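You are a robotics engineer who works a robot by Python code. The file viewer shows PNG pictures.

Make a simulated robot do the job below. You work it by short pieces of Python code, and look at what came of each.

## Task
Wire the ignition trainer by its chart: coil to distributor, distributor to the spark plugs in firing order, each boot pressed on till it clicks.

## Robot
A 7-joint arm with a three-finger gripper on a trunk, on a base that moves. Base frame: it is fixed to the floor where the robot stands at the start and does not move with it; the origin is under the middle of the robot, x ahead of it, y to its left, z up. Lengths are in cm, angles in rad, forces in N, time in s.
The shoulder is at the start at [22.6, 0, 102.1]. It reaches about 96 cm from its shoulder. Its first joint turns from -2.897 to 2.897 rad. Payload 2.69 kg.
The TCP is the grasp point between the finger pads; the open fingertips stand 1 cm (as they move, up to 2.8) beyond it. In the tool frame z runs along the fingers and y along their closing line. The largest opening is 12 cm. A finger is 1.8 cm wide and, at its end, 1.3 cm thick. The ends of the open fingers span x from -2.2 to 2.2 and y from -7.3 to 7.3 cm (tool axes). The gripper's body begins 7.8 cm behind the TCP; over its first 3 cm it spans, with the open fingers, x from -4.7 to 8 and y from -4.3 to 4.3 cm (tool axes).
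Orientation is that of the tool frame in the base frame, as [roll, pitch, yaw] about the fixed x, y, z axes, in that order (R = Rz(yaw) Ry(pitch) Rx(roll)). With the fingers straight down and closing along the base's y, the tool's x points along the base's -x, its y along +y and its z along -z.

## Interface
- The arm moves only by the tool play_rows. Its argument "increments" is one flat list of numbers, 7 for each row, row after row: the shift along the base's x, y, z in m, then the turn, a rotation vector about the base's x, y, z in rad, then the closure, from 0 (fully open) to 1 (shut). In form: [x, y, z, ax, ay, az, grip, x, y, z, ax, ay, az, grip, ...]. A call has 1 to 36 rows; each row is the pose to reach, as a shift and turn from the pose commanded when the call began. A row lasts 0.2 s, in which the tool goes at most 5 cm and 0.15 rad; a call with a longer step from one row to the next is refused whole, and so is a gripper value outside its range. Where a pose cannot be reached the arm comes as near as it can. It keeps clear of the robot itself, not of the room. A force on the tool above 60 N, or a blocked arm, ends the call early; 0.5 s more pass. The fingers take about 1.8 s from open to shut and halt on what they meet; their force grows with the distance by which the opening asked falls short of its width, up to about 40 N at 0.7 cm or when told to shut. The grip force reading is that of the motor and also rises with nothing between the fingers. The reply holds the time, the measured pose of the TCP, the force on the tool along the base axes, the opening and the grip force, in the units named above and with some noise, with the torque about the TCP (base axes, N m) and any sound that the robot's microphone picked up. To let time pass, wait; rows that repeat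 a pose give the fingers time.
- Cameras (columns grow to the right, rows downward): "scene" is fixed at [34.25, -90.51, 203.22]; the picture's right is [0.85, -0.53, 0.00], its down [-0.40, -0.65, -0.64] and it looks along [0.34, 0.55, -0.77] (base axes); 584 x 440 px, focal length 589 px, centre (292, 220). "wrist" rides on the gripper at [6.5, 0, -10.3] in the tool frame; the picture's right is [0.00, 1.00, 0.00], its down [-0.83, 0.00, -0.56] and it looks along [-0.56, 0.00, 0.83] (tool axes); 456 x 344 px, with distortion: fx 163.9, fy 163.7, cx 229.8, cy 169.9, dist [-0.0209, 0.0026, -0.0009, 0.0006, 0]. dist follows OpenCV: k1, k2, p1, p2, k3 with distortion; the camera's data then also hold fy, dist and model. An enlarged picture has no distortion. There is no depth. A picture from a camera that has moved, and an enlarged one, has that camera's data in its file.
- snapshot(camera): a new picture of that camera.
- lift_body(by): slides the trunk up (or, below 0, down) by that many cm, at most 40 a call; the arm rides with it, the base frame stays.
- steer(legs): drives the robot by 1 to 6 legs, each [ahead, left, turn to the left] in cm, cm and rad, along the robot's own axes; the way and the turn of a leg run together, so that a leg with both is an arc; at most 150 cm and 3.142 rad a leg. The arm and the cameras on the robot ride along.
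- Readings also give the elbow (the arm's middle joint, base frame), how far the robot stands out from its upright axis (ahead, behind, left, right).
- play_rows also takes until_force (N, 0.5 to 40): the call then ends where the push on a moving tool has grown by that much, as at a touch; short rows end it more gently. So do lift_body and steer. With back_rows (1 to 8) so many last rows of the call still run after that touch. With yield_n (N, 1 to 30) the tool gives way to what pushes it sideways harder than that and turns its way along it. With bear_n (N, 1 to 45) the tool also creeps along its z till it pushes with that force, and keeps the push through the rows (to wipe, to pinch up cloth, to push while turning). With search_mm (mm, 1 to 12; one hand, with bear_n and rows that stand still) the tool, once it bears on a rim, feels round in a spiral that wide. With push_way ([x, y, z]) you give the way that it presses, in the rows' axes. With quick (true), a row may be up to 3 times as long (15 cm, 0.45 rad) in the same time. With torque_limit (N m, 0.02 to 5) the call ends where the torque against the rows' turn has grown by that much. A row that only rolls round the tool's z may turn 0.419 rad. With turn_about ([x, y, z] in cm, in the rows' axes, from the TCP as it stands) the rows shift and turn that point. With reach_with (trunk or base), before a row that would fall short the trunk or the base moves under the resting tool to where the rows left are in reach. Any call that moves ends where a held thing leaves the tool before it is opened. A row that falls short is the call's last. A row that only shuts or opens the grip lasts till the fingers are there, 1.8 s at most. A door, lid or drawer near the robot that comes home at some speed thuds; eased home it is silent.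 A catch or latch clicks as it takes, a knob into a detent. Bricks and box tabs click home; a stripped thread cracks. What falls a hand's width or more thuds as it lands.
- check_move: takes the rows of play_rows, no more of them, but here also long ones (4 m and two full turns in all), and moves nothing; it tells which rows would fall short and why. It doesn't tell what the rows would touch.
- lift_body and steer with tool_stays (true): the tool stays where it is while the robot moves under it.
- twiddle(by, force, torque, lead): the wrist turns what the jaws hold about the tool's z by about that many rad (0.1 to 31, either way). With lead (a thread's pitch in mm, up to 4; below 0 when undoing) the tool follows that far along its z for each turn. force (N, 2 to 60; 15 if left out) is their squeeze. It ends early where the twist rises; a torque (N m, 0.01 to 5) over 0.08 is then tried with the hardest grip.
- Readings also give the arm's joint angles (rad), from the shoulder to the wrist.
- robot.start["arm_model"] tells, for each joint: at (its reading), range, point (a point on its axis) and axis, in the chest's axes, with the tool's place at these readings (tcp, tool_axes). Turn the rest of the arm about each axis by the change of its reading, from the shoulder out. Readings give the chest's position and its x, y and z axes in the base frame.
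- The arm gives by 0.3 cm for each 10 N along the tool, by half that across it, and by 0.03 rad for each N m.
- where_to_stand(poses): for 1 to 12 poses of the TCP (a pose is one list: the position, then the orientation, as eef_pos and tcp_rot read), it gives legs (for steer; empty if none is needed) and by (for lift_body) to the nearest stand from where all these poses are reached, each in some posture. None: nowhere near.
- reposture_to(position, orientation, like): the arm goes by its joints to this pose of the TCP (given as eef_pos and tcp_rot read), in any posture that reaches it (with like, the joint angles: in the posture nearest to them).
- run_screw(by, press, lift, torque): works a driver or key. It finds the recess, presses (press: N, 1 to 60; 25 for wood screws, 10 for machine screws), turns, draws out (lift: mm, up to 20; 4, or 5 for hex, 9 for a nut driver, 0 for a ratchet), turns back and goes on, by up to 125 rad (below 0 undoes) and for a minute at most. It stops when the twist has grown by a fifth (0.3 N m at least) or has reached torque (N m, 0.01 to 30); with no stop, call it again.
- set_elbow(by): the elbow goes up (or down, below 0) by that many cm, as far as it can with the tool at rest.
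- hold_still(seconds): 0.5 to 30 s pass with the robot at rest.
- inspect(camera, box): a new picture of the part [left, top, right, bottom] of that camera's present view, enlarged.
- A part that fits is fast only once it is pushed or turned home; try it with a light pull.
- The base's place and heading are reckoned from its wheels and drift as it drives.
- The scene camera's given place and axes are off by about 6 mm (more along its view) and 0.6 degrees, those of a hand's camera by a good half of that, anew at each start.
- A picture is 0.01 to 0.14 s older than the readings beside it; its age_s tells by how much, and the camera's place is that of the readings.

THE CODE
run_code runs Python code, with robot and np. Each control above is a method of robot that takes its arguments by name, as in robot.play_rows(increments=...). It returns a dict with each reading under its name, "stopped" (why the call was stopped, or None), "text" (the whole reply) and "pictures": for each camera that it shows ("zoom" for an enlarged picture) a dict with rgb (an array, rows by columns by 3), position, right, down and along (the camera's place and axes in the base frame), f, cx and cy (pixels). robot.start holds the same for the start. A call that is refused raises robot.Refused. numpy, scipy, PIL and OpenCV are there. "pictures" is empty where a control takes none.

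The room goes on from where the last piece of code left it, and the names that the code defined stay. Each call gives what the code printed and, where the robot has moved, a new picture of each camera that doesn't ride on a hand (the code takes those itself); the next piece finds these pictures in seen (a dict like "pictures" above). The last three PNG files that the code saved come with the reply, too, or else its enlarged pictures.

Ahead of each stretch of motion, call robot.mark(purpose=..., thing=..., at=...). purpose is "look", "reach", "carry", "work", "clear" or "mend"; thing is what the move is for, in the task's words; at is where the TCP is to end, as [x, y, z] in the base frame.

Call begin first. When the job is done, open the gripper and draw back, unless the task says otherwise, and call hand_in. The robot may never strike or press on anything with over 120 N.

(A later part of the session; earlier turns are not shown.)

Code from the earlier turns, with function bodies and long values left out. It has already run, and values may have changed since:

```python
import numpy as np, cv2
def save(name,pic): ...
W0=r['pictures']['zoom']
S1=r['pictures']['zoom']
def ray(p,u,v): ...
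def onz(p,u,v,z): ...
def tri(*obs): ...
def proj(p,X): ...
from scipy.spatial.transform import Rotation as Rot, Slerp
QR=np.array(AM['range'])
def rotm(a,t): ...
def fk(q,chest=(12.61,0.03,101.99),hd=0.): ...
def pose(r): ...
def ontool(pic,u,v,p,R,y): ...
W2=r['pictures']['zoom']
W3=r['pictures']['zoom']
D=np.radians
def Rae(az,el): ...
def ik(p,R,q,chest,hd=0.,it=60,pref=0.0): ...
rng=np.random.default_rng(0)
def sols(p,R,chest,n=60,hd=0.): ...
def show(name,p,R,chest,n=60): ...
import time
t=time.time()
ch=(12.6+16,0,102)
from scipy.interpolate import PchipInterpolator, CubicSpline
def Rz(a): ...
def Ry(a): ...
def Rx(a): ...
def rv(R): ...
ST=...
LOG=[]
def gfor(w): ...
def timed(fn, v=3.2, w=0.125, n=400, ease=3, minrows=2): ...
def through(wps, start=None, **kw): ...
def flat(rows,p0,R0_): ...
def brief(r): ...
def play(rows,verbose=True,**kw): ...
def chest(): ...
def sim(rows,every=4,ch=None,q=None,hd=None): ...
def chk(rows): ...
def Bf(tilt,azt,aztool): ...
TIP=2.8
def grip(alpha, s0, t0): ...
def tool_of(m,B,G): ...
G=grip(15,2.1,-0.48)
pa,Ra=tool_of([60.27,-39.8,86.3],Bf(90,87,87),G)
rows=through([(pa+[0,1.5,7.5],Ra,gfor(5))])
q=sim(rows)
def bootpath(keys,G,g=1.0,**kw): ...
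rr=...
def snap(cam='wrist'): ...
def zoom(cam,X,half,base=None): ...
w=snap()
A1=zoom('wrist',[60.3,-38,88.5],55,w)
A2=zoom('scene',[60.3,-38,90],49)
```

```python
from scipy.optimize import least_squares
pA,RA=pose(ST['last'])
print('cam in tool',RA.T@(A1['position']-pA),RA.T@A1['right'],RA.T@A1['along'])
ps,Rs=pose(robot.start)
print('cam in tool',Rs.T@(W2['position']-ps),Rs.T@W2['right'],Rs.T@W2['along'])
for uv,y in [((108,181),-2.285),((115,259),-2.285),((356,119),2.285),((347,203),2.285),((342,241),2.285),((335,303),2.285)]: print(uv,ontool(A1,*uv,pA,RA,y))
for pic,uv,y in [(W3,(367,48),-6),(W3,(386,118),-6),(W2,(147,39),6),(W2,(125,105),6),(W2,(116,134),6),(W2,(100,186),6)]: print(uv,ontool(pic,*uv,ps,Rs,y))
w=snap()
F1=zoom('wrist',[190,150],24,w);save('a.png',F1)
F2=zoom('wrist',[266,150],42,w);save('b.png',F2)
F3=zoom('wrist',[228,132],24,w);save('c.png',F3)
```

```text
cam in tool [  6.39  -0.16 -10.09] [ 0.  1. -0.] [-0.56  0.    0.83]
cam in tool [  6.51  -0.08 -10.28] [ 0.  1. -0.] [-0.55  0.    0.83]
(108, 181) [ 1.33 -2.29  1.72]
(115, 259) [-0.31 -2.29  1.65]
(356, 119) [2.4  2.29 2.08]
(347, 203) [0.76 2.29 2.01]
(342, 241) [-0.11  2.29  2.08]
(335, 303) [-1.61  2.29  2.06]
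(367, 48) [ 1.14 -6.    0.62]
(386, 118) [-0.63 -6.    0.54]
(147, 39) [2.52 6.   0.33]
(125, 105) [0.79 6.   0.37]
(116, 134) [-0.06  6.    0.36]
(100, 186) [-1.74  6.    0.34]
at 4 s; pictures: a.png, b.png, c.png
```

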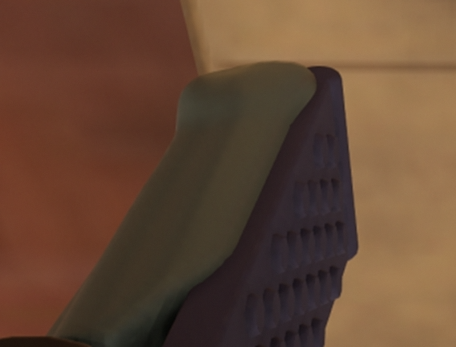

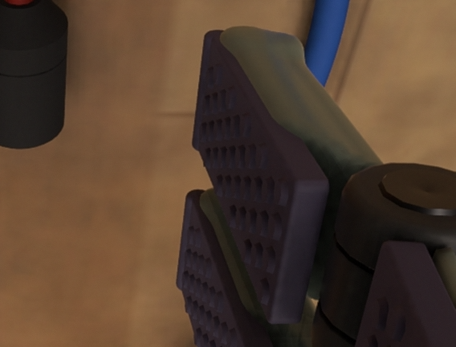

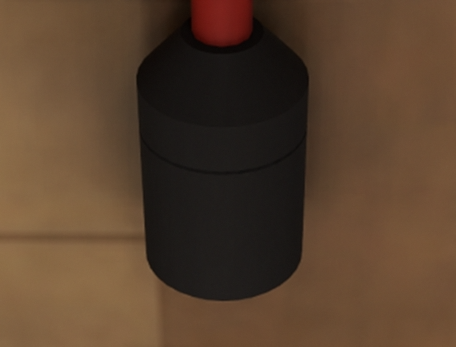

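```python
MOUNT_P=np.array([6.5,0,-10.3]); a_=np.arctan2(0.5546,0.8321)
def camR(p): 
    return Rot.from_matrix(np.array([p['right'],p['down'],p['along']],float).T).as_matrix()
for i in range(3):
    r=robot.snapshot(camera='wrist');print(r['pictures']['wrist']['position'],r['pictures']['wrist']['along'].round(4).tolist(),r['text'],list(r.keys()))
def mosaic(cam,box,zf):
    H,Wd=(344,456) if cam=='wrist' else (440,584)
    tw,th=Wd/zf,H/zf
    nx=int(np.ceil((box[2]-box[0])/(tw*0.9)));ny=int(np.ceil((box[3]-box[1])/(th*0.9)))
    T=[]
    for y in (np.linspace(box[1],box[3]-th,ny) if ny>1 else [box[1]]):
        for x in (np.linspace(box[0],box[2]-tw,nx) if nx>1 else [box[0]]):
            T.append(robot.inspect(camera=cam,box=[int(x),int(y),int(x+tw),int(y+th)])['pictures']['zoom'])
    f=float(np.median([t['f'] for t in T]))
    x0=min(-t['cx']/t['f'] for t in T);x1=max((t['rgb'].shape[1]-t['cx'])/t['f'] for t in T)
    y0=min(-t['cy']/t['f'] for t in T);y1=max((t['rgb'].shape[0]-t['cy'])/t['f'] for t in T)
    Wm,Hm=int((x1-x0)*f),int((y1-y0)*f);cx,cy=-x0*f,-y0*f
    acc=np.zeros((Hm,Wm,3),np.float32);wt=np.zeros((Hm,Wm),np.float32)
    for t in T:
        s=f/t['f'];M=np.array([[s,0,cx-s*t['cx']],[0,s,cy-s*t['cy']]])
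        h,w_=t['rgb'].shape[:2];m=np.minimum.outer(np.minimum(np.arange(h),np.arange(h)[::-1]),np.minimum(np.arange(w_),np.arange(w_)[::-1])).astype(np.float32)
        mw=cv2.warpAffine(m,M,(Wm,Hm));acc+=cv2.warpAffine(t['rgb'].astype(np.float32),M,(Wm,Hm),borderMode=cv2.BORDER_REPLICATE)*mw[...,None];wt+=mw
    out={k:np.mean([t[k] for t in T],0) for k in ['position','right','down','along']}
    out.update(rgb=(acc/np.maximum(wt,1e-3)[...,None]).clip(0,255).astype(np.uint8),f=f,cx=cx,cy=cy,cam=cam,n=len(T),spread=np.std([t['position'] for t in T],0))
    return out
t=time.time();MW1=mosaic('wrist',[100,0,456,270],3.5);print(time.time()-t,MW1['n'],MW1['rgb'].shape,MW1['spread']);save('a.png',MW1)
t=time.time();MS1=mosaic('scene',[125,80,550,440],4);print(time.time()-t,MS1['n'],MS1['rgb'].shape,MS1['spread']);save('b.png',MS1)
```

```text
[ 60.75 -26.7  103.36] [-0.0359, -0.7489, -0.6617] taken ['stopped', 'text', 'taken', 'pictures']
[ 60.75 -26.7  103.36] [-0.0359, -0.7489, -0.6617] taken ['stopped', 'text', 'taken', 'pictures']
[ 60.75 -26.7  103.36] [-0.0359, -0.7489, -0.6617] taken ['stopped', 'text', 'taken', 'pictures']
13.075706720352173 16 (965, 1261, 3) [0. 0. 0.]
16.07111096382141 16 (1440, 1700, 3) [0. 0. 0.]
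at 4 s; pictures: a.png, b.png
```

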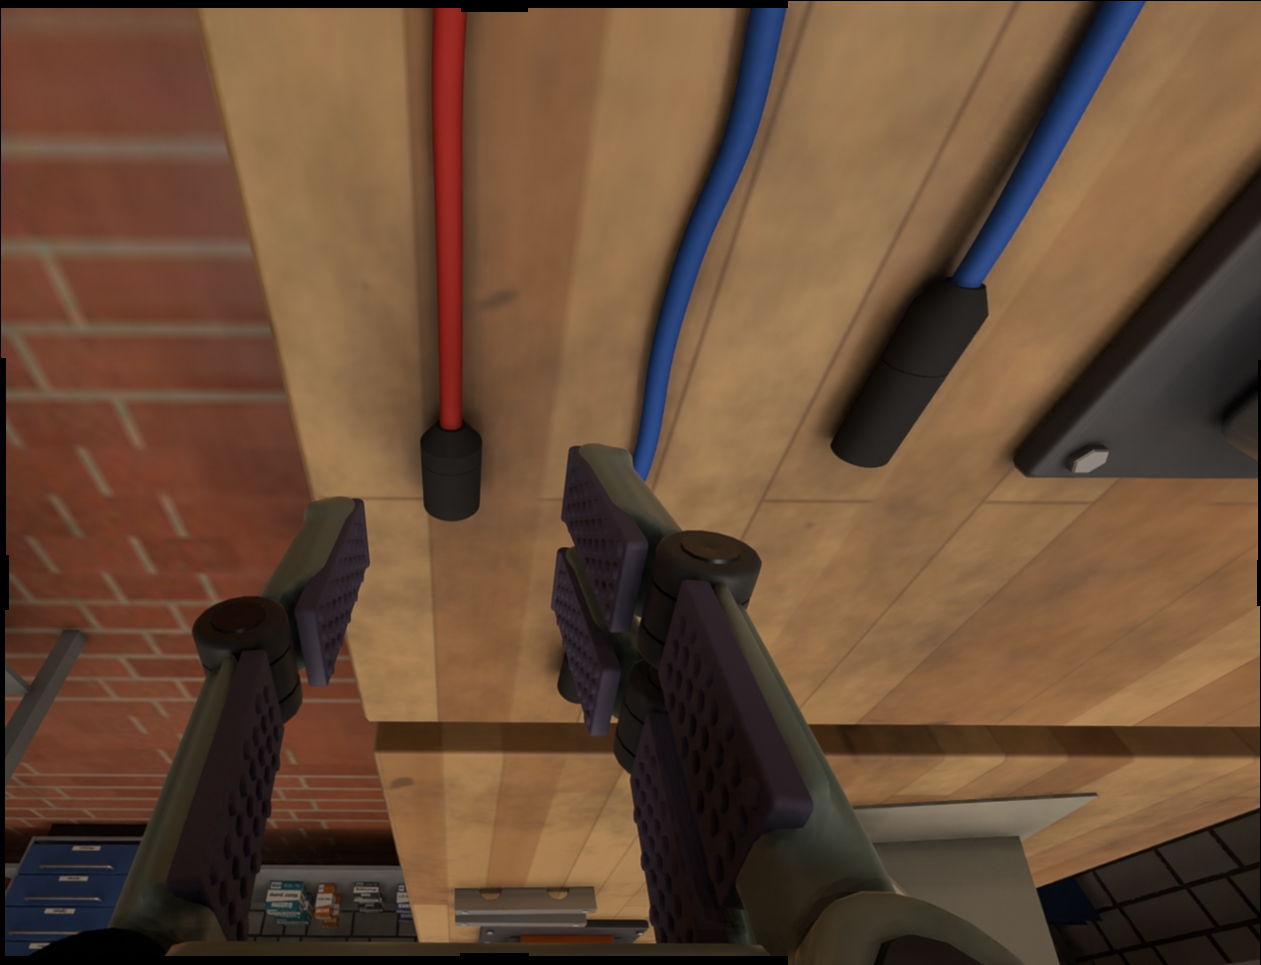

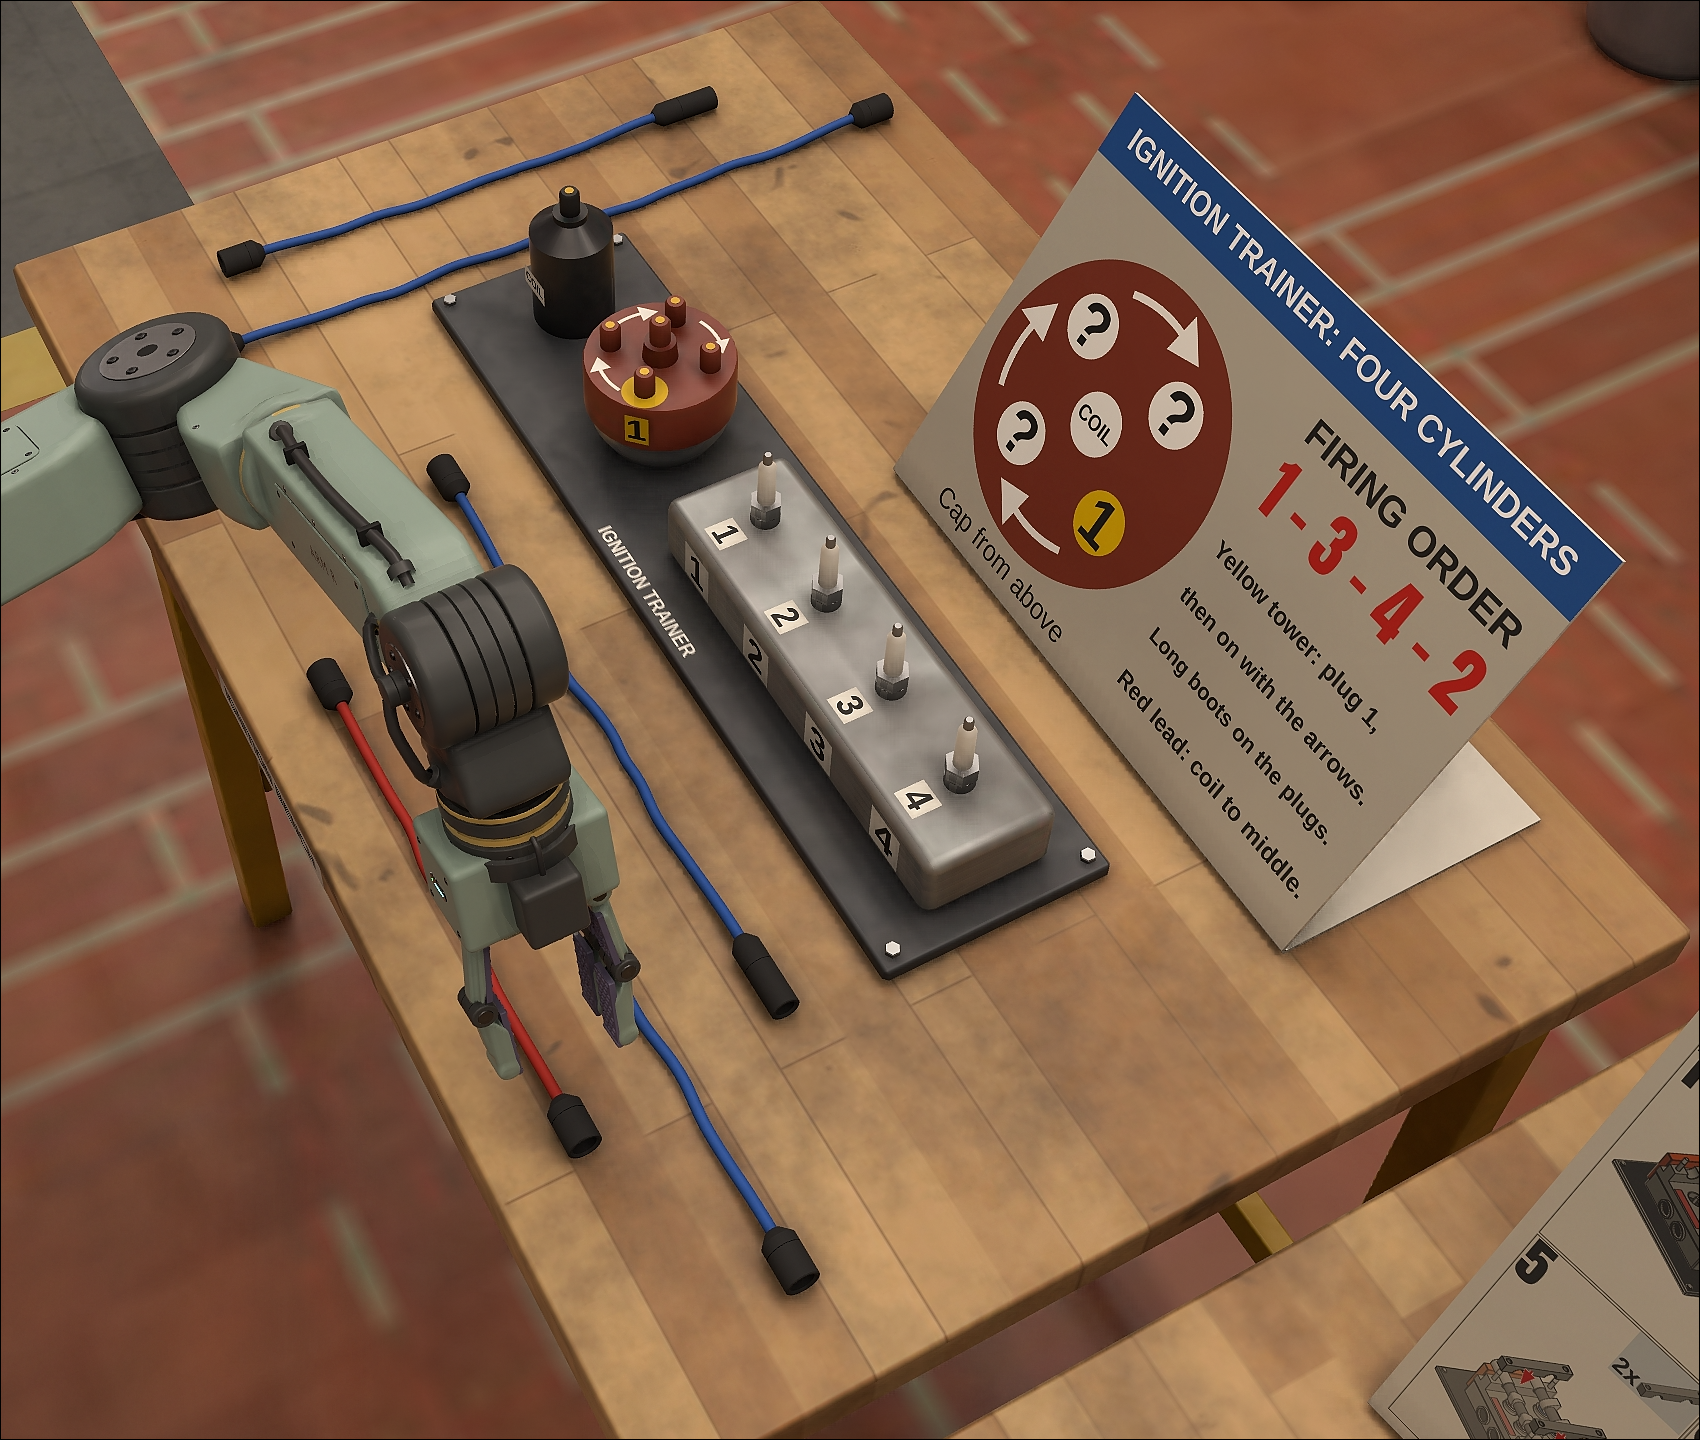

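```python
CAL=dict(wrist=np.zeros(6),scene=np.zeros(6),h=85.0)
def corr(p,d=None):
    cam=p.get('cam') or ('scene' if p['position'][2]>190 else 'wrist')
    d=CAL[cam] if d is None else d
    R=camR(p);o=dict(p);o['position']=np.array(p['position'])+R@d[:3];R2=R@Rot.from_rotvec(d[3:]).as_matrix()
    o['right'],o['down'],o['along']=R2.T;return o
def projN(p,X):
    q=np.asarray(X,float)-p['position'];z=q@p['along']
    return np.stack([p['cx']+p['f']*(q@p['right'])/z,p['cy']+p['f']*(q@p['down'])/z],-1),z
def rect(p,x0,x1,y0,y1,z,s=12):
    c=corr(p);xs=np.arange(x0,x1,1/s);ys=np.arange(y0,y1,1/s);X,Y=np.meshgrid(xs,ys)
    uv,zz=projN(c,np.stack([X,Y,np.full_like(X,z)],-1));uv[zz<1]=-100
    src=p['rgb'];return cv2.remap(src,uv[...,0].astype(np.float32),uv[...,1].astype(np.float32),cv2.INTER_LINEAR)
def woodmask(im):
    f=im.astype(float)+1;r,g,b=f[...,0],f[...,1],f[...,2]
    return (r>70)&(g/r>0.55)&(g/r<0.86)&(b/r>0.25)&(b/r<0.62)
def match(pa_,pb_,reg,s=12,hw=24,sr=12,step=1.5,thr=0.72):
    h=CAL['h'];A=rect(pa_,*reg,h,s);B=rect(pb_,*reg,h,s)
    mA=cv2.erode(woodmask(cv2.GaussianBlur(A,(0,0),1)).astype(np.uint8),np.ones((7,7)));mB=cv2.erode(woodmask(cv2.GaussianBlur(B,(0,0),1)).astype(np.uint8),np.ones((7,7)))
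    def hp(I):
        g=np.log(cv2.cvtColor(I,cv2.COLOR_RGB2GRAY).astype(np.float32)+5);return cv2.GaussianBlur(g,(0,0),1.3)-cv2.GaussianBlur(g,(0,0),6)
    a,b=hp(A),hp(B);out=[];st=int(step*s);ca,cb=corr(pa_),corr(pb_)
    for j in range(hw+sr,A.shape[0]-hw-sr,st):
        for i in range(hw+sr,A.shape[1]-hw-sr,st):
            if mA[j-hw:j+hw+1,i-hw:i+hw+1].mean()<0.995 or mB[j-hw:j+hw+1,i-hw:i+hw+1].mean()<0.97: continue
            c=cv2.matchTemplate(b[j-hw-sr:j+hw+sr+1,i-hw-sr:i+hw+sr+1],a[j-hw:j+hw+1,i-hw:i+hw+1],cv2.TM_CCOEFF_NORMED)
            v,u=np.unravel_index(c.argmax(),c.shape)
            if c[v,u]<thr or min(u,v)<2 or max(u,v)>2*sr-2: continue
            dxx=2*c[v,u]-c[v,u-1]-c[v,u+1];dyy=2*c[v,u]-c[v-1,u]-c[v+1,u];dxy=-(c[v+1,u+1]+c[v-1,u-1]-c[v+1,u-1]-c[v-1,u+1])/4
            Hs=np.array([[dxx,dxy],[dxy,dyy]])
            if np.linalg.eigvalsh(Hs)[0]<0.012: continue
            dd=np.linalg.solve(Hs,[(c[v,u+1]-c[v,u-1])/2,(c[v+1,u]-c[v-1,u])/2])
            Xa=np.array([reg[0]+i/s,reg[2]+j/s,h]);Xb=Xa+np.r_[(np.array([u,v])-sr+dd)/s,0]
            out.append((projN(ca,Xa)[0],projN(cb,Xb)[0],Xa,Xb-Xa))
    return out,A,B
MT=[]
for nm,(a,b) in dict(w1s=(MW1,MS1),w0s=(W0,MS1),w01=(W0,MW1),w1s1=(MW1,S1),w0s1=(W0,S1)).items():
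    o,A,B=match(a,b,(52,100,-60,-10));print(nm,len(o),np.mean([x[3] for x in o],0) if o else '',np.std([x[3] for x in o],0) if o else '')
    if o: MT.append((a,b,np.array([x[0] for x in o]),np.array([x[1] for x in o])))
    if nm=='w1s': save('a.png',np.hstack([A,B]))
```

```text
w1s 17 [-0.26  0.6   0.  ] [0.5  0.26 0.  ]
w0s 47 [-0.59 -0.09  0.  ] [0.23 0.15 0.  ]
w01 4 [-0.49 -0.74  0.  ] [0.14 0.1  0.  ]
w1s1 13 [-0.2   0.54  0.  ] [0.46 0.24 0.  ]
w0s1 37 [-0.62 -0.14  0.  ] [0.25 0.15 0.  ]
at 4 s; pictures: a.png
```

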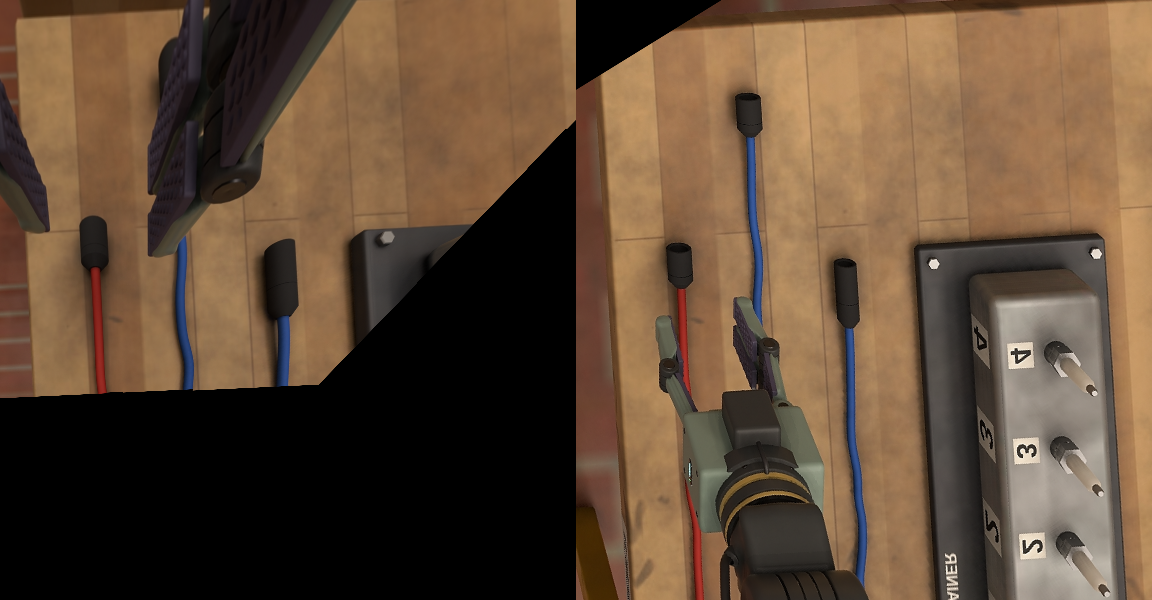

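```python
def raysN(c,uv):
    uv=np.atleast_2d(uv);d=((uv[:,0]-c['cx'])/c['f'])[:,None]*c['right']+((uv[:,1]-c['cy'])/c['f'])[:,None]*c['down']+c['along']
    return c['position'],d
def camof(p): return p.get('cam') or ('scene' if p['position'][2]>190 else 'wrist')
PTS={}   # name -> list of (pic,u,v): free 3D points
EXTRA=[] # functions of (wrist delta, scene delta, h) -> residuals
def ba(verbose=True):
    names=[k for k in PTS if len(PTS[k])>1]
    X0=[tri(*[(corr(p),u,v) for p,u,v in PTS[k]])[0] for k in names]
    def res(x,split=False):
        dl=dict(wrist=x[:6],scene=x[6:12]);h=x[12];r=[x[:3]/0.35,x[3:6]/0.006,x[6:9]/np.array([0.6,0.6,1.0]),x[9:12]/0.0105];cache={}
        def C(p):
            if id(p) not in cache: cache[id(p)]=corr(p,dl[camof(p)])
            return cache[id(p)]
        for a,b,ua,ub in MT:
            oa,da=raysN(C(a),ua);ob,db=raysN(C(b),ub)
            Xa=oa+da*((h-oa[2])/da[:,2])[:,None];Xb=ob+db*((h-ob[2])/db[:,2])[:,None]
            r.append((Xa-Xb)[:,:2].ravel()/0.06/max(1,np.sqrt(len(ua)/25)))
        for i,k in enumerate(names):
            X=x[13+3*i:16+3*i];rr=[]
            for p,u,v in PTS[k]:
                c=C(p);uv,z=projN(c,X);rr.append((uv-[u,v])*z/c['f']/0.04)
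            r.append(np.concatenate(rr))
        for f in EXTRA: r.append(np.ravel(f(x[:6],x[6:12],h)))
        return r if split else np.concatenate(r)
    x=np.r_[CAL['wrist'],CAL['scene'],CAL['h'],np.ravel(X0)]
    s=least_squares(res,x,loss='soft_l1',f_scale=1.5,x_scale=np.r_[[1,1,1,.02,.02,.02]*2,np.ones(len(x)-12)])
    x=s.x;CAL.update(wrist=x[:6],scene=x[6:12],h=x[12]);sd=np.sqrt(np.diag(np.linalg.inv(s.J.T@s.J)))
    out={k:x[13+3*i:16+3*i] for i,k in enumerate(names)}
    if verbose:
        print('wrist',x[:3],np.degrees(x[3:6]),'sd',sd[:3],np.degrees(sd[3:6]));print('scene',x[6:9],np.degrees(x[9:12]),'sd',sd[6:9],np.degrees(sd[9:12]));print('h %.2f +- %.2f'%(x[12],sd[12]))
        print('rms',[round(float(np.sqrt(np.mean(r**2))),1) for r in res(x,True)])
        for i,k in enumerate(names): print(k,out[k],sd[13+3*i:16+3*i])
    return out
PTS['screw_fr']=[(MW1,1090,458),(MS1,893,947),(W0,262,286),(S1,505,68)]
ba()
RM=np.array([[0,1,0],[-np.cos(a_),0,-np.sin(a_)],[-np.sin(a_),0,np.cos(a_)]]).T
def toolpose(pic):
    R=camR(pic)@RM.T;return np.array(pic['position'])-R@MOUNT_P,R
print(toolpose(MW1)[0],ST['p'],np.degrees(rv(toolpose(MW1)[1]@ST['R'].T)))
print(toolpose(W0)[0],ps,np.degrees(rv(toolpose(W0)[1]@Rs.T)))
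for pic,uv,y in [(F1,(341,72),-2.285),(F1,(357,254),-2.285),(F2,(204,35),2.285),(F2,(193,147),2.285),(F2,(187,193),2.285),(F2,(177,286),2.285),(W3,(367,48),-6),(W3,(386,118),-6),(W2,(147,39),6),(W2,(125,105),6),(W2,(116,134),6),(W2,(100,186),6)]: print(uv,ontool(corr(pic),*uv,*toolpose(pic),y))
```

```text
Traceback (most recent call last):
  File "code15", line 37, in <module>
    ba()
    ~~^^
  File "code15", line 29, in ba
    x=s.x;CAL.update(wrist=x[:6],scene=x[6:12],h=x[12]);sd=np.sqrt(np.diag(np.linalg.inv(s.J.T@s.J)))
                                                                                         ^^^
AttributeError: J
at 4 s; pictures: none, as the robot has not moved
```

```python
_ls=least_squares
def least_squares(*a,**k):
    s=_ls(*a,**k);s['J']=s.jac;return s
ba()
RM=np.array([[0,1,0],[-np.cos(a_),0,-np.sin(a_)],[-np.sin(a_),0,np.cos(a_)]]).T
def toolpose(pic):
    R=camR(pic)@RM.T;return np.array(pic['position'])-R@MOUNT_P,R
print(toolpose(MW1)[0],ST['p'],np.degrees(rv(toolpose(MW1)[1]@ST['R'].T)))
print(toolpose(W0)[0],ps,np.degrees(rv(toolpose(W0)[1]@Rs.T)))
FING=[(F1,(341,72),-2.285),(F1,(357,254),-2.285),(F2,(204,35),2.285),(F2,(193,147),2.285),(F2,(187,193),2.285),(F2,(177,286),2.285),(W3,(367,48),-6),(W3,(386,118),-6),(W2,(147,39),6),(W2,(125,105),6),(W2,(116,134),6),(W2,(100,186),6)]
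for pic,uv,y in FING: print(uv,ontool(corr(pic),*uv,*toolpose(pic),y))
```

```text
wrist [-0.01  0.24  0.4 ] [-0.37 -0.39 -0.05] sd [0.12 0.34 0.33] [0.06 0.2  0.22]
scene [ 0.48 -0.74  0.85] [-0.25 -0.58 -0.27] sd [0.5  0.59 1.01] [0.24 0.24 0.25]
h 86.45 +- 0.49
rms [0.8, 0.9, 1.0, 0.7, 0.7, 0.9, 0.5, 0.7, 0.9, 0.7]
screw_fr [ 80.18 -38.57  87.85] [0.26 0.19 0.49]
[ 60.32 -35.62  95.08] [ 60.42 -35.48  95.02] [0.12 0.06 0.31]
[ 38.99 -39.8   99.94] [ 39.02 -39.76  99.97] [0.1  0.11 0.19]
(341, 72) [ 0.91 -2.29  1.83]
(357, 254) [-0.74 -2.29  1.68]
(204, 35) [2.05 2.29 1.95]
(193, 147) [0.39 2.29 1.87]
(187, 193) [-0.43  2.29  1.95]
(177, 286) [-2.16  2.29  1.95]
(367, 48) [ 0.7  -6.    0.62]
(386, 118) [-1.04 -6.    0.51]
(147, 39) [1.93 6.   0.59]
(125, 105) [0.18 6.   0.64]
(116, 134) [-0.68  6.    0.63]
(100, 186) [-2.39  6.    0.61]
at 4 s; pictures: none, as the robot has not moved
```

```python
def circ(c,ax,r,n=120):
    ax=ax/np.linalg.norm(ax);a=np.cross(ax,[0.3,0.2,0.93]);a/=np.linalg.norm(a);b=np.cross(ax,a);t=np.linspace(0,2*np.pi,n)
    return c+r*(np.cos(t)[:,None]*a+np.sin(t)[:,None]*b)
def dseg(P,u):
    A=P[:-1];d=P[1:]-A;t=np.clip(((u-A)*d).sum(1)/np.maximum((d*d).sum(1),1e-9),0,1);return np.min(np.linalg.norm(A+t[:,None]*d-u,axis=1))
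def dirv(az,el): return np.array([np.cos(D(el))*np.cos(D(az)),np.cos(D(el))*np.sin(D(az)),np.sin(D(el))])
def drawboot(pic,m,ax,dims,im=None,col=(0,255,0)):
    c=corr(pic);im=pic['rgb'].copy() if im is None else im
    for s,r in dims:
        uv,_=projN(c,circ(np.array(m)+s*ax,ax,r));cv2.polylines(im,[(uv*16).astype(np.int32)],True,col,1,cv2.LINE_AA,4)
    return im
def bright(im,g=0.55): return (255*(im/255.)**g).astype(np.uint8)
Z1=zoom('scene',[60.3,-38,87],16);save('a.png',bright(Z1['rgb']));save('b.png',bright(F3['rgb']))
Z2=zoom('scene',[74,-36,87],20);save('c.png',bright(Z2['rgb']))
```

```text
at 4 s; pictures: a.png, b.png, c.png
```

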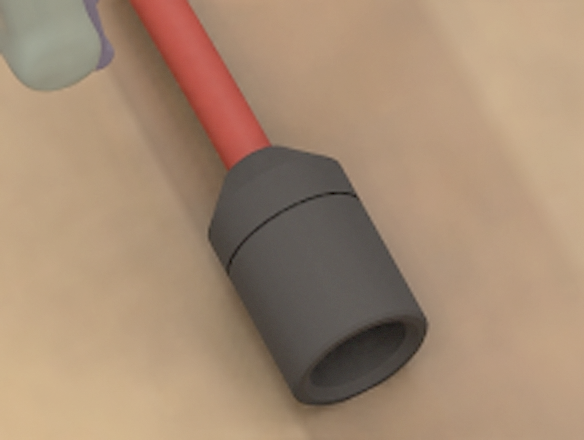

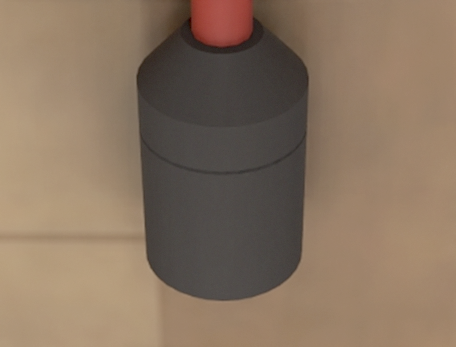

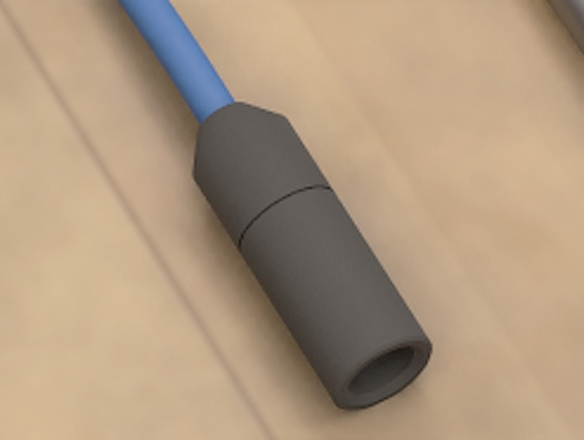

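```python
obs=[(F3,'m',[(146,258),(303,258),(224,300),(175,288),(275,288)]),(F3,'seam',[(141,135),(223,173),(306,135),(180,165)]),(F3,'sh',[(136,80),(309,80),(222,127)]),(F3,'n',[(181,34),(264,34),(222,54)]),
(Z1,'m',[(427,324),(322,404),(299,394),(385,381),(402,305)]),(Z1,'bore',[(405,324),(312,385),(358,328),(362,377)]),(Z1,'seam',[(228,272),(357,196),(280,212)]),(Z1,'sh',[(209,236),(338,160)]),(Z1,'n',[(272,146)])]
def resb(x):
    m=x[:3];ax=dirv(x[3],x[4]);r,ls,lc,Lb,r2,rb=x[5:]
    C=dict(m=(0,r),seam=(ls,r),sh=(lc,r),n=(Lb,r2),bore=(0,rb));out=[]
    for pic,k,pts in obs:
        c=corr(pic);uv,z=projN(c,circ(m+C[k][0]*ax,ax,C[k][1]))
        out+=[dseg(uv,np.array(u))*z.mean()/c['f'] for u in pts]
    return np.array(out)
s=_ls(resb,[60.2,-39.5,87.5,87,0,1.1,1.8,2.5,3.3,0.5,0.75]);print(s.x,np.abs(s.fun).max());xb=s.x
dims=[(0,xb[5]),(xb[6],xb[5]),(xb[7],xb[5]),(xb[8],xb[9])]
save('a.png',drawboot(F3,xb[:3],dirv(*xb[3:5]),dims,bright(F3['rgb'])));save('b.png',drawboot(Z1,xb[:3],dirv(*xb[3:5]),dims,bright(Z1['rgb'])))
obs=[(Z2,'m',[(432,347),(352,409),(335,400),(398,394),(415,333)]),(Z2,'bore',[(415,349),(349,394),(382,352),(385,389)]),(Z2,'seam',[(239,247),(331,188),(280,198)]),(Z2,'sh',[(193,174),(287,115)]),(Z2,'n',[(238,101),(196,128)])]
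s=_ls(lambda x:np.r_[resb(x),x[4],(x[2]-x[5]-CAL['h'])*5],[73.5,-38.5,87.4,87,0,0.95,3,4.3,5.2,0.5,0.65]);print(s.x,np.abs(s.fun).max())
```

```text
[ 59.69 -39.77  87.39  87.26   1.49   1.     1.92   2.57   3.41   0.7
   0.74] 0.09900012634803856
[ 73.17 -38.42  87.34  86.92  -0.     0.89   2.99   4.49   6.9    3.49
   0.62] 0.05009733118987415
at 4 s; pictures: a.png, b.png
```

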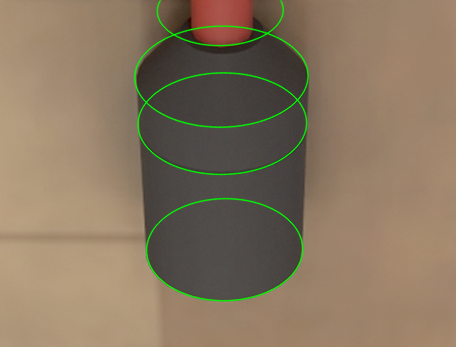

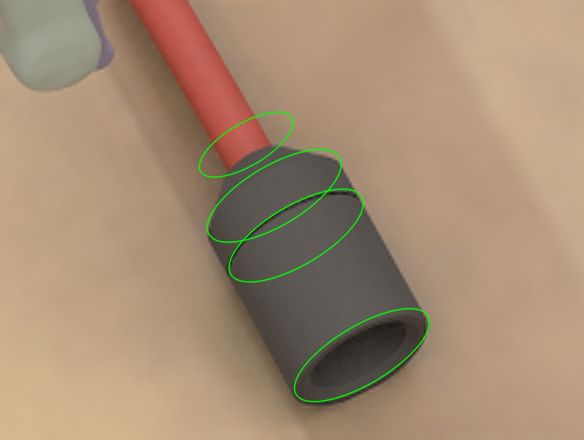

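```python
TIP=2.65;RS=1.03
G=grip(12,2.1,-RS+0.08+2.2*np.sin(D(12)))
mA=np.array([59.75,-39.8,CAL['h']+RS]);BA=Bf(90,87.3,87.3)
pa,Ra=tool_of(mA,BA,G);print(pa)
robot.mark(purpose='reach',thing='red lead, boot for the coil',at=[round(float(v),1) for v in pa])
r=play(through([(pa+[0,0,1.1],Ra,gfor(3.6))],v=2.0),verbose=False);print(brief(r))
def line(d,step,g=None,R=None):
    d=np.array(d,float);n=max(1,int(np.ceil(np.linalg.norm(d)/step)));p0=ST['p'].copy()
    return [(p0+d*(i+1)/n,ST['R'] if R is None else R,ST['g'] if g is None else g) for i in range(n)]
r=play(line([0,0,-2.6],0.12),until_force=2.5)
w=snap();print(toolpose(w)[0],np.degrees(rv(toolpose(w)[1]@Ra.T)))
B1=zoom('wrist',[230,160],50,w);save('a.png',bright(B1['rgb'],0.7))
B2=zoom('scene',[60,-38,88],30);save('b.png',bright(B2['rgb'],0.7))
```

```text
[ 59.87 -37.15  89.58]
{'stopped': None, 'clock': 5.9, 'eef_pos': [59.88, -37.21, 90.81], 'tcp_rot': [-3.138, 0.206, 1.52], 'ft_force': [-0.5, -0.4, -0.7], 'moment': [0.0, -0.01, 0.04], 'width': 3.54, 'finger_force': 0.1, 'joint angles': [-0.155, 1.585, 1.279, 1.772, -1.648, -1.646, -0.007], 'elbow': [58.74, 2.36, 103.25]}
clock: 9.3
eef_pos: [59.97, -37.12, 89.21]
tcp_rot: [-3.14, 0.206, 1.518]
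ft_force: [-0.1, 0.4, 0.5]
moment: [0.03, 0.01, 0.03]
width: 3.54
finger_force: 0.1
joint angles: [-0.161, 1.562, 1.299, 1.785, -1.621, -1.632, -0.007]
elbow: [58.71, 2.32, 102.67]
joints allow a turn about the tool's z of: [2.967, -2.967]
trunk travel left (down, up): [-59.7, 1.6]
robot x, y, heading: [0.06, -0.01, -0.002]
stands out: [66.4, 30.6, 30.6, 40.1]
chest position: [12.55, -0.0, 101.98]
chest axes: [[1.0, 0.0, 0.0], [0.0, 1.0, 0.0], [0.0, 0.0, 1.0]]
stopped in row 15: the force on the tool changed by as much as was asked; the commanded pose now lies on the row's line, as far along as the tool got
off [0.1  0.03 1.13] ang 0.007
[ 59.9  -37.27  89.22] [ 0.07  0.09 -0.06]
at 9 s; pictures: scene, a.png, b.png
```

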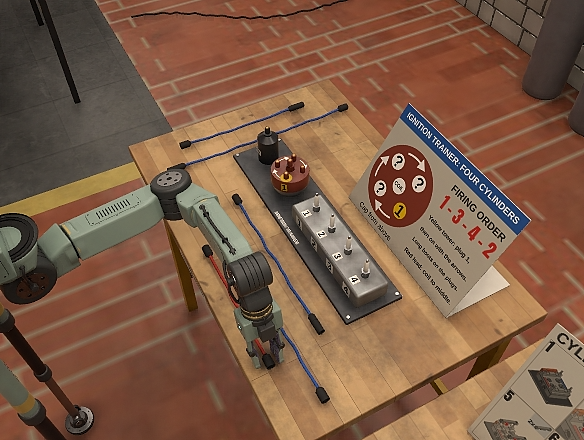

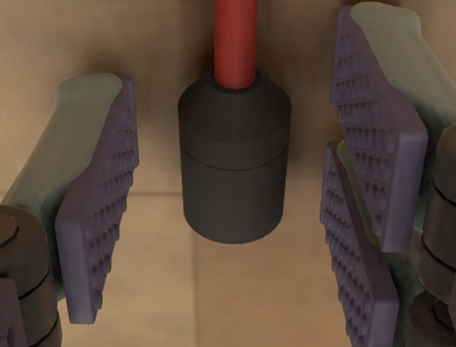

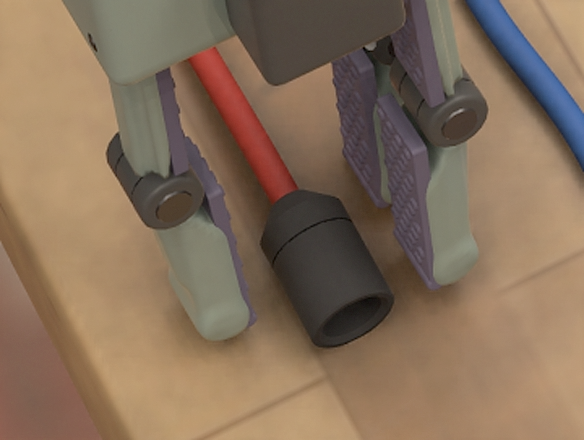

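```python
MW2=mosaic('wrist',[120,0,456,200],3.5)
def addmatch(a,b,reg,**k):
    o,A,B=match(a,b,reg,**k)
    if o: print(len(o),np.mean([x[3] for x in o],0),np.std([x[3] for x in o],0));MT.append((a,b,np.array([x[0] for x in o]),np.array([x[1] for x in o])))
    else: print('no match')
MT.clear()
for a,b in [(MW1,MS1),(W0,MS1),(W0,MW1),(MW2,MW1),(MW2,MS1),(MW2,S1),(MW1,S1),(W0,S1)]: addmatch(a,b,(52,100,-60,-10),hw=18,step=1.0,sr=8)
ba()
for pic,uv,y in FING+[(B1,(133,82),-1.77),(B1,(138,163),-1.77),(B1,(338,12),1.77),(B1,(331,98),1.77),(B1,(328,146),1.77),(B1,(321,214),1.77)]: print(uv,ontool(corr(pic),*uv,*toolpose(pic),y))
save('a.png',MW2)
```

```text
285 [0.03 0.   0.  ] [0.03 0.05 0.  ]
254 [-0.    0.02  0.  ] [0.03 0.04 0.  ]
118 [-0.  0.  0.] [0.03 0.04 0.  ]
45 [-0.01 -0.05  0.  ] [0.04 0.03 0.  ]
55 [-0.01 -0.05  0.  ] [0.05 0.02 0.  ]
56 [-0.04 -0.04  0.  ] [0.06 0.03 0.  ]
65 [-0.02  0.03  0.  ] [0.03 0.04 0.  ]
147 [-0.    0.02  0.  ] [0.04 0.04 0.  ]
wrist [-0.05  0.69 -0.17] [-0.36 -0.19 -0.11] sd [0.07 0.12 0.12] [0.03 0.12 0.12]
scene [ 0.09 -0.28  0.25] [ 0.19 -0.43 -0.41] sd [0.3  0.35 0.19] [0.14 0.15 0.14]
h 87.14 +- 0.17
rms [1.2, 0.7, 0.3, 0.6, 0.2, 0.2, 0.2, 0.4, 0.3, 0.3, 0.3, 0.3, 0.6]
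screw_fr [ 80.3  -38.42  88.53] [0.06 0.09 0.17]
(341, 72) [ 0.83 -2.29  1.15]
(357, 254) [-0.84 -2.29  1.03]
(204, 35) [2.01 2.29 1.21]
(193, 147) [0.36 2.29 1.1 ]
(187, 193) [-0.44  2.29  1.17]
(177, 286) [-2.15  2.29  1.14]
(367, 48) [ 0.63 -6.   -0.07]
(386, 118) [-1.12 -6.   -0.18]
(147, 39) [ 1.89  6.   -0.14]
(125, 105) [ 0.15  6.   -0.1 ]
(116, 134) [-0.71  6.   -0.11]
(100, 186) [-2.41  6.   -0.14]
(133, 82) [ 0.62 -1.77  1.51]
(138, 163) [-0.95 -1.77  1.35]
(338, 12) [1.88 1.77 1.51]
(331, 98) [0.33 1.77 1.48]
(328, 146) [-0.58  1.77  1.35]
(321, 214) [-2.19  1.77  1.5 ]
at 9 s; pictures: a.png
```

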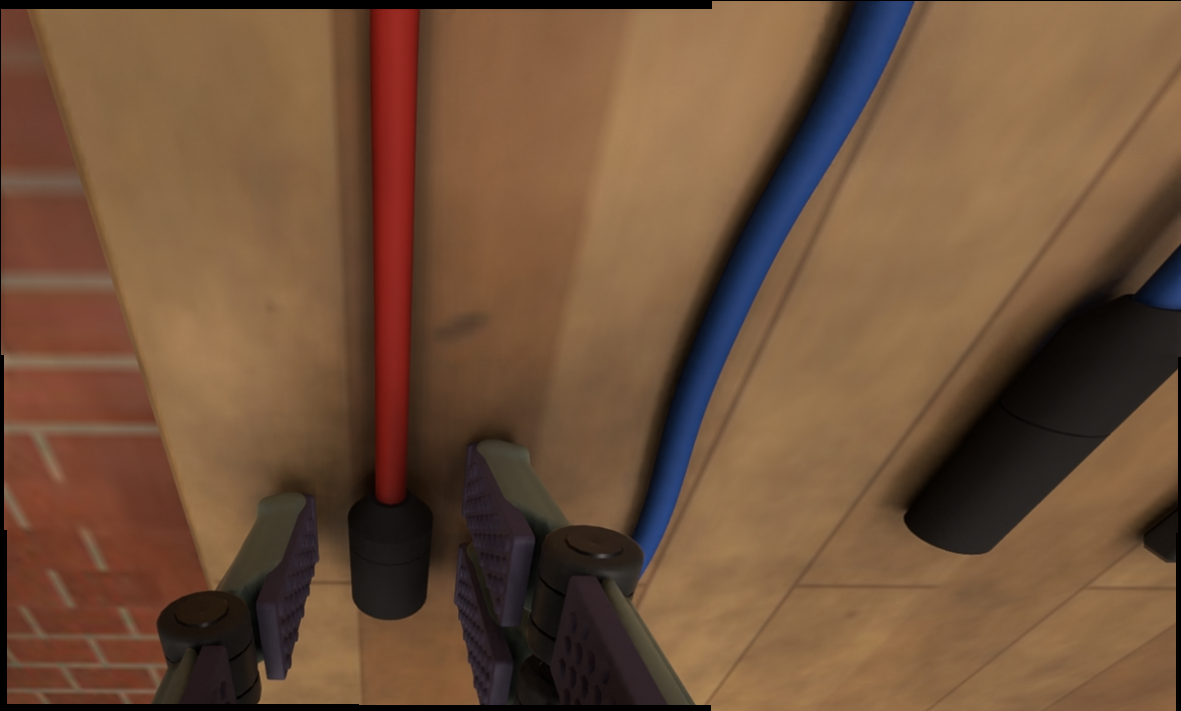

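```python
VIEW={}  # view key -> nuisance (6)
def vkey(p): return tuple(np.round(p['position'],2)) if camof(p)=='wrist' else 'scene'
def corr(p,d=None,nu=None):
    cam=camof(p);d=CAL[cam] if d is None else d
    if cam=='wrist': d=d+(VIEW.get(vkey(p),0) if nu is None else nu)
    R=camR(p);o=dict(p);o['position']=np.array(p['position'])+R@d[:3];R2=R@Rot.from_rotvec(d[3:]).as_matrix()
    o['right'],o['down'],o['along']=R2.T;return o
FOPEN=[(W3,(367,48),(0.86,-6.07,0.9)),(W3,(386,118),(-0.86,-6.07,0.9)),(W2,(147,39),(2.16,6.07,0.9)),(W2,(125,105),(0.44,6.07,0.9)),(W2,(116,134),(-0.44,6.07,0.9)),(W2,(100,186),(-2.16,6.07,0.9))]
def fing_res(dw,ds,h):
    out=[]
    for pic,uv,X in FOPEN:
        p,R=toolpose(pic);c=corr(pic,dw,np.zeros(6));u,z=projN(c,p+R@np.array(X));out+=list((u-uv)*z/c['f']/0.12)
    return out
EXTRA[:]=[fing_res,lambda dw,ds,h:[(h-86.25)/0.2]]
def ba(verbose=True,sn=(0.06,0.0017)):
    names=[k for k in PTS if len(PTS[k])>1]
    X0=[tri(*[(corr(p),u,v) for p,u,v in PTS[k]])[0] for k in names]
    keys=sorted({vkey(p) for a,b,_,_ in MT for p in (a,b) if camof(p)=='wrist'}|{vkey(p) for k in names for p,_,_ in PTS[k] if camof(p)=='wrist'})
    n0=13+3*len(names);SN=np.repeat(sn,3)
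    def res(x,split=False):
        dl=dict(wrist=x[:6],scene=x[6:12]);h=x[12];r=[x[:3]/0.35,x[3:6]/0.006,x[6:9]/np.array([0.6,0.6,1.0]),x[9:12]/0.0105];cache={}
        nu={k:x[n0+6*i:n0+6*i+6] for i,k in enumerate(keys)}
        r.append(np.concatenate([v/SN for v in nu.values()]))
        def C(p):
            if id(p) not in cache: cache[id(p)]=corr(p,dl[camof(p)],nu.get(vkey(p)))
            return cache[id(p)]
        for a,b,ua,ub in MT:
            oa,da=raysN(C(a),ua);ob,db=raysN(C(b),ub)
            Xa=oa+da*((h-oa[2])/da[:,2])[:,None];Xb=ob+db*((h-ob[2])/db[:,2])[:,None]
            r.append((Xa-Xb)[:,:2].ravel()/0.05/max(1,np.sqrt(len(ua)/25)))
        for i,k in enumerate(names):
            X=x[13+3*i:16+3*i];rr=[]
            for p,u,v in PTS[k]:
                c=C(p);uv,z=projN(c,X);rr.append((uv-[u,v])*z/c['f']/0.04)
            r.append(np.concatenate(rr))
        for f in EXTRA: r.append(np.ravel(f(x[:6],x[6:12],h)))
        return r if split else np.concatenate(r)
    x=np.r_[CAL['wrist'],CAL['scene'],CAL['h'],np.ravel(X0),np.ravel([VIEW.get(k,np.zeros(6)) for k in keys])]
    s=_ls(res,x,loss='soft_l1',f_scale=1.5,x_scale=np.r_[[1,1,1,.02,.02,.02]*2,np.ones(n0-12),[1,1,1,.02,.02,.02]*len(keys)])
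    x=s.x;CAL.update(wrist=x[:6],scene=x[6:12],h=x[12]);sd=np.sqrt(np.diag(np.linalg.inv(s.jac.T@s.jac)))
    for i,k in enumerate(keys): VIEW[k]=x[n0+6*i:n0+6*i+6]
    out={k:x[13+3*i:16+3*i] for i,k in enumerate(names)}
    if verbose:
        print('wrist',x[:3],np.degrees(x[3:6]),'sd',sd[:3],np.degrees(sd[3:6]));print('scene',x[6:9],np.degrees(x[9:12]),'sd',sd[6:9],np.degrees(sd[9:12]));print('h %.2f +- %.2f'%(x[12],sd[12]))
        print('rms',[round(float(np.sqrt(np.mean(r**2))),1) for r in res(x,True)])
        for k in keys: print('  view',np.array(k),VIEW[k][:3],np.degrees(VIEW[k][3:]))
        for i,k in enumerate(names): print(k,out[k],sd[13+3*i:16+3*i])
    return out
ba()
for pic,uv,y in FING[:6]+[(B1,(133,82),-1.77),(B1,(138,163),-1.77),(B1,(338,12),1.77),(B1,(331,98),1.77),(B1,(328,146),1.77),(B1,(321,214),1.77)]: print(uv,ontool(corr(pic,None,np.zeros(6)),*uv,*toolpose(pic),y+0.07*np.sign(y)))
SH=[(0,RS),(1.9,RS),(2.55,RS),(3.25,0.48)]
def fitboot(obs,x0,dims=SH,flat=None,verbose=True):
    C=dict(m=dims[0],seam=dims[1],sh=dims[2],n=dims[3],bore=(0,0.75 if dims is SH else 0.62))
    def f(x):
        m=x[:3];ax=dirv(x[3],x[4]);out=[]
        for pic,k,pts in obs:
            c=corr(pic);uv,z=projN(c,circ(m+C[k][0]*ax,ax,C[k][1]))
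            out+=[dseg(uv,np.array(u))*z.mean()/c['f'] for u in pts]
        if flat is not None: out+=[(x[2]-flat)*2,x[4]*0.05]
        return np.array(out)
    s=_ls(f,x0)
    if verbose: print('boot',s.x,'max res %.2f'%np.abs(s.fun).max())
    return s.x
xb=fitboot([(B1,'m',[(185,205),(283,205),(234,244)]),(B1,'seam',[(181,146),(235,171),(288,146)]),(B1,'sh',[(178,108),(291,108)]),(B1,'n',[(236,94)]),(Z1,'m',[(427,324),(322,404),(299,394),(385,381),(402,305)]),(Z1,'seam',[(228,272),(357,196),(280,212)])],[59.8,-39.8,87.3,87,0])
save('a.png',drawboot(B1,xb[:3],dirv(*xb[3:5]),SH,bright(B1['rgb'])));save('b.png',drawboot(Z1,xb[:3],dirv(*xb[3:5]),SH,bright(Z1['rgb'])))
p,R=toolpose(B1);print('mouth in tool',R.T@(xb[:3]-p))
```

```text
wrist [-0.05 -0.06  0.4 ] [-0.34 -0.22 -0.07] sd [0.07 0.05 0.09] [0.08 0.15 0.15]
scene [ 0.09 -0.23 -0.25] [ 0.04 -0.38 -0.34] sd [0.32 0.33 0.41] [0.14 0.17 0.17]
h 86.05 +- 0.09
rms [0.7, 0.7, 0.3, 0.5, 0.4, 0.2, 0.2, 0.2, 0.3, 0.3, 0.3, 0.3, 0.3, 0.6, 0.3, 1.0]
  view [ 32.49 -39.84 110.24] [0.   0.01 0.03] [-0.08 -0.02 -0.01]
  view [ 60.32 -28.79  97.95] [-0.05  0.01  0.01] [-0.03  0.01 -0.04]
  view [ 60.75 -26.7  103.36] [ 0.02  0.02 -0.03] [ 0.05 -0.03  0.05]
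screw_fr [ 80.51 -38.46  87.46] [0.12 0.12 0.1 ]
(341, 72) [ 1.   -2.35  2.37]
(357, 254) [-0.71 -2.35  2.24]
(204, 35) [2.19 2.35 2.49]
(193, 147) [0.49 2.35 2.39]
(187, 193) [-0.35  2.35  2.46]
(177, 286) [-2.12  2.35  2.44]
(133, 82) [ 0.74 -1.84  2.84]
(138, 163) [-0.88 -1.84  2.66]
(338, 12) [2.02 1.84 2.92]
(331, 98) [0.39 1.84 2.89]
(328, 146) [-0.55  1.84  2.76]
(321, 214) [-2.25  1.84  2.94]
boot [ 59.76 -39.72  87.    87.69  -0.06] max res 0.06
mouth in tool [-1.94 -0.01  2.67]
at 9 s; pictures: a.png, b.png
```

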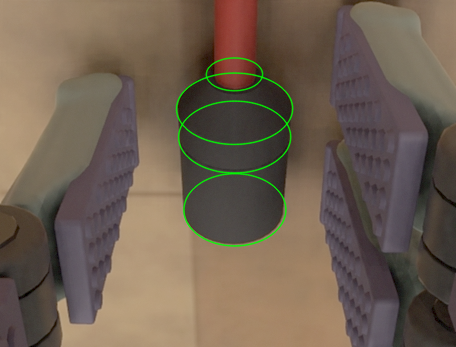

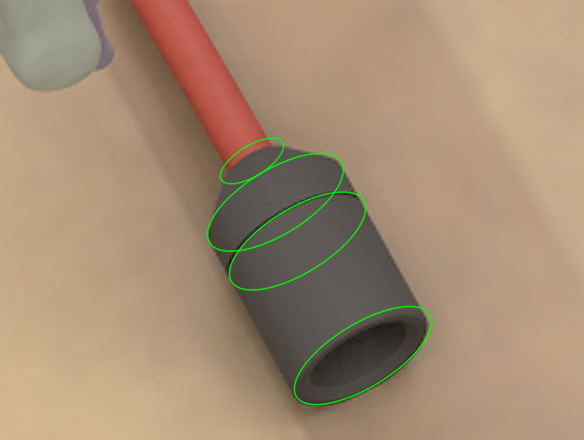

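```python
RS=1.0;TIP=2.75;SH[:]=[(0,RS),(1.9,RS),(2.55,RS),(3.25,0.48)]
ST['R']=Ra;ST['p']=np.array([59.87,-37.15,89.21])
GS=gfor(1.1)
p1=ST['p']+[0,0.15,0.1]
r=play([(p1,Ra,gfor(3.6)),(p1,Ra,GS),(p1,Ra,GS)])
w=snap();print(toolpose(w)[0],np.degrees(rv(toolpose(w)[1]@Ra.T)))
C1=zoom('wrist',[230,170],40,w);save('a.png',bright(C1['rgb'],0.6))
C2=zoom('scene',[60,-38,88],24);save('b.png',bright(C2['rgb'],0.7))
```

```text
clock: 10.6
eef_pos: [59.73, -37.07, 89.34]
tcp_rot: [-3.14, 0.206, 1.52]
ft_force: [0.8, 0.5, -0.5]
mean force: [0.05, 0.02, 0.4]
moment: [-0.02, -0.01, 0.01]
width: 1.92
finger_force: 30.4
joint angles: [-0.164, 1.562, 1.297, 1.789, -1.623, -1.634, -0.009]
elbow: [59.02, 2.26, 102.74]
joints allow a turn about the tool's z of: [2.967, -2.967]
trunk travel left (down, up): [-59.7, 1.6]
robot x, y, heading: [0.06, -0.01, -0.002]
stands out: [66.4, 30.6, 30.6, 39.9]
chest position: [12.55, -0.0, 101.98]
chest axes: [[1.0, 0.0, 0.0], [0.0, 1.0, 0.0], [0.0, 0.0, 1.0]]
off [-0.14 -0.07  0.03] ang 0.006
[ 59.8  -37.1   89.29] [0.12 0.21 0.  ]
at 11 s; pictures: scene, a.png, b.png
```

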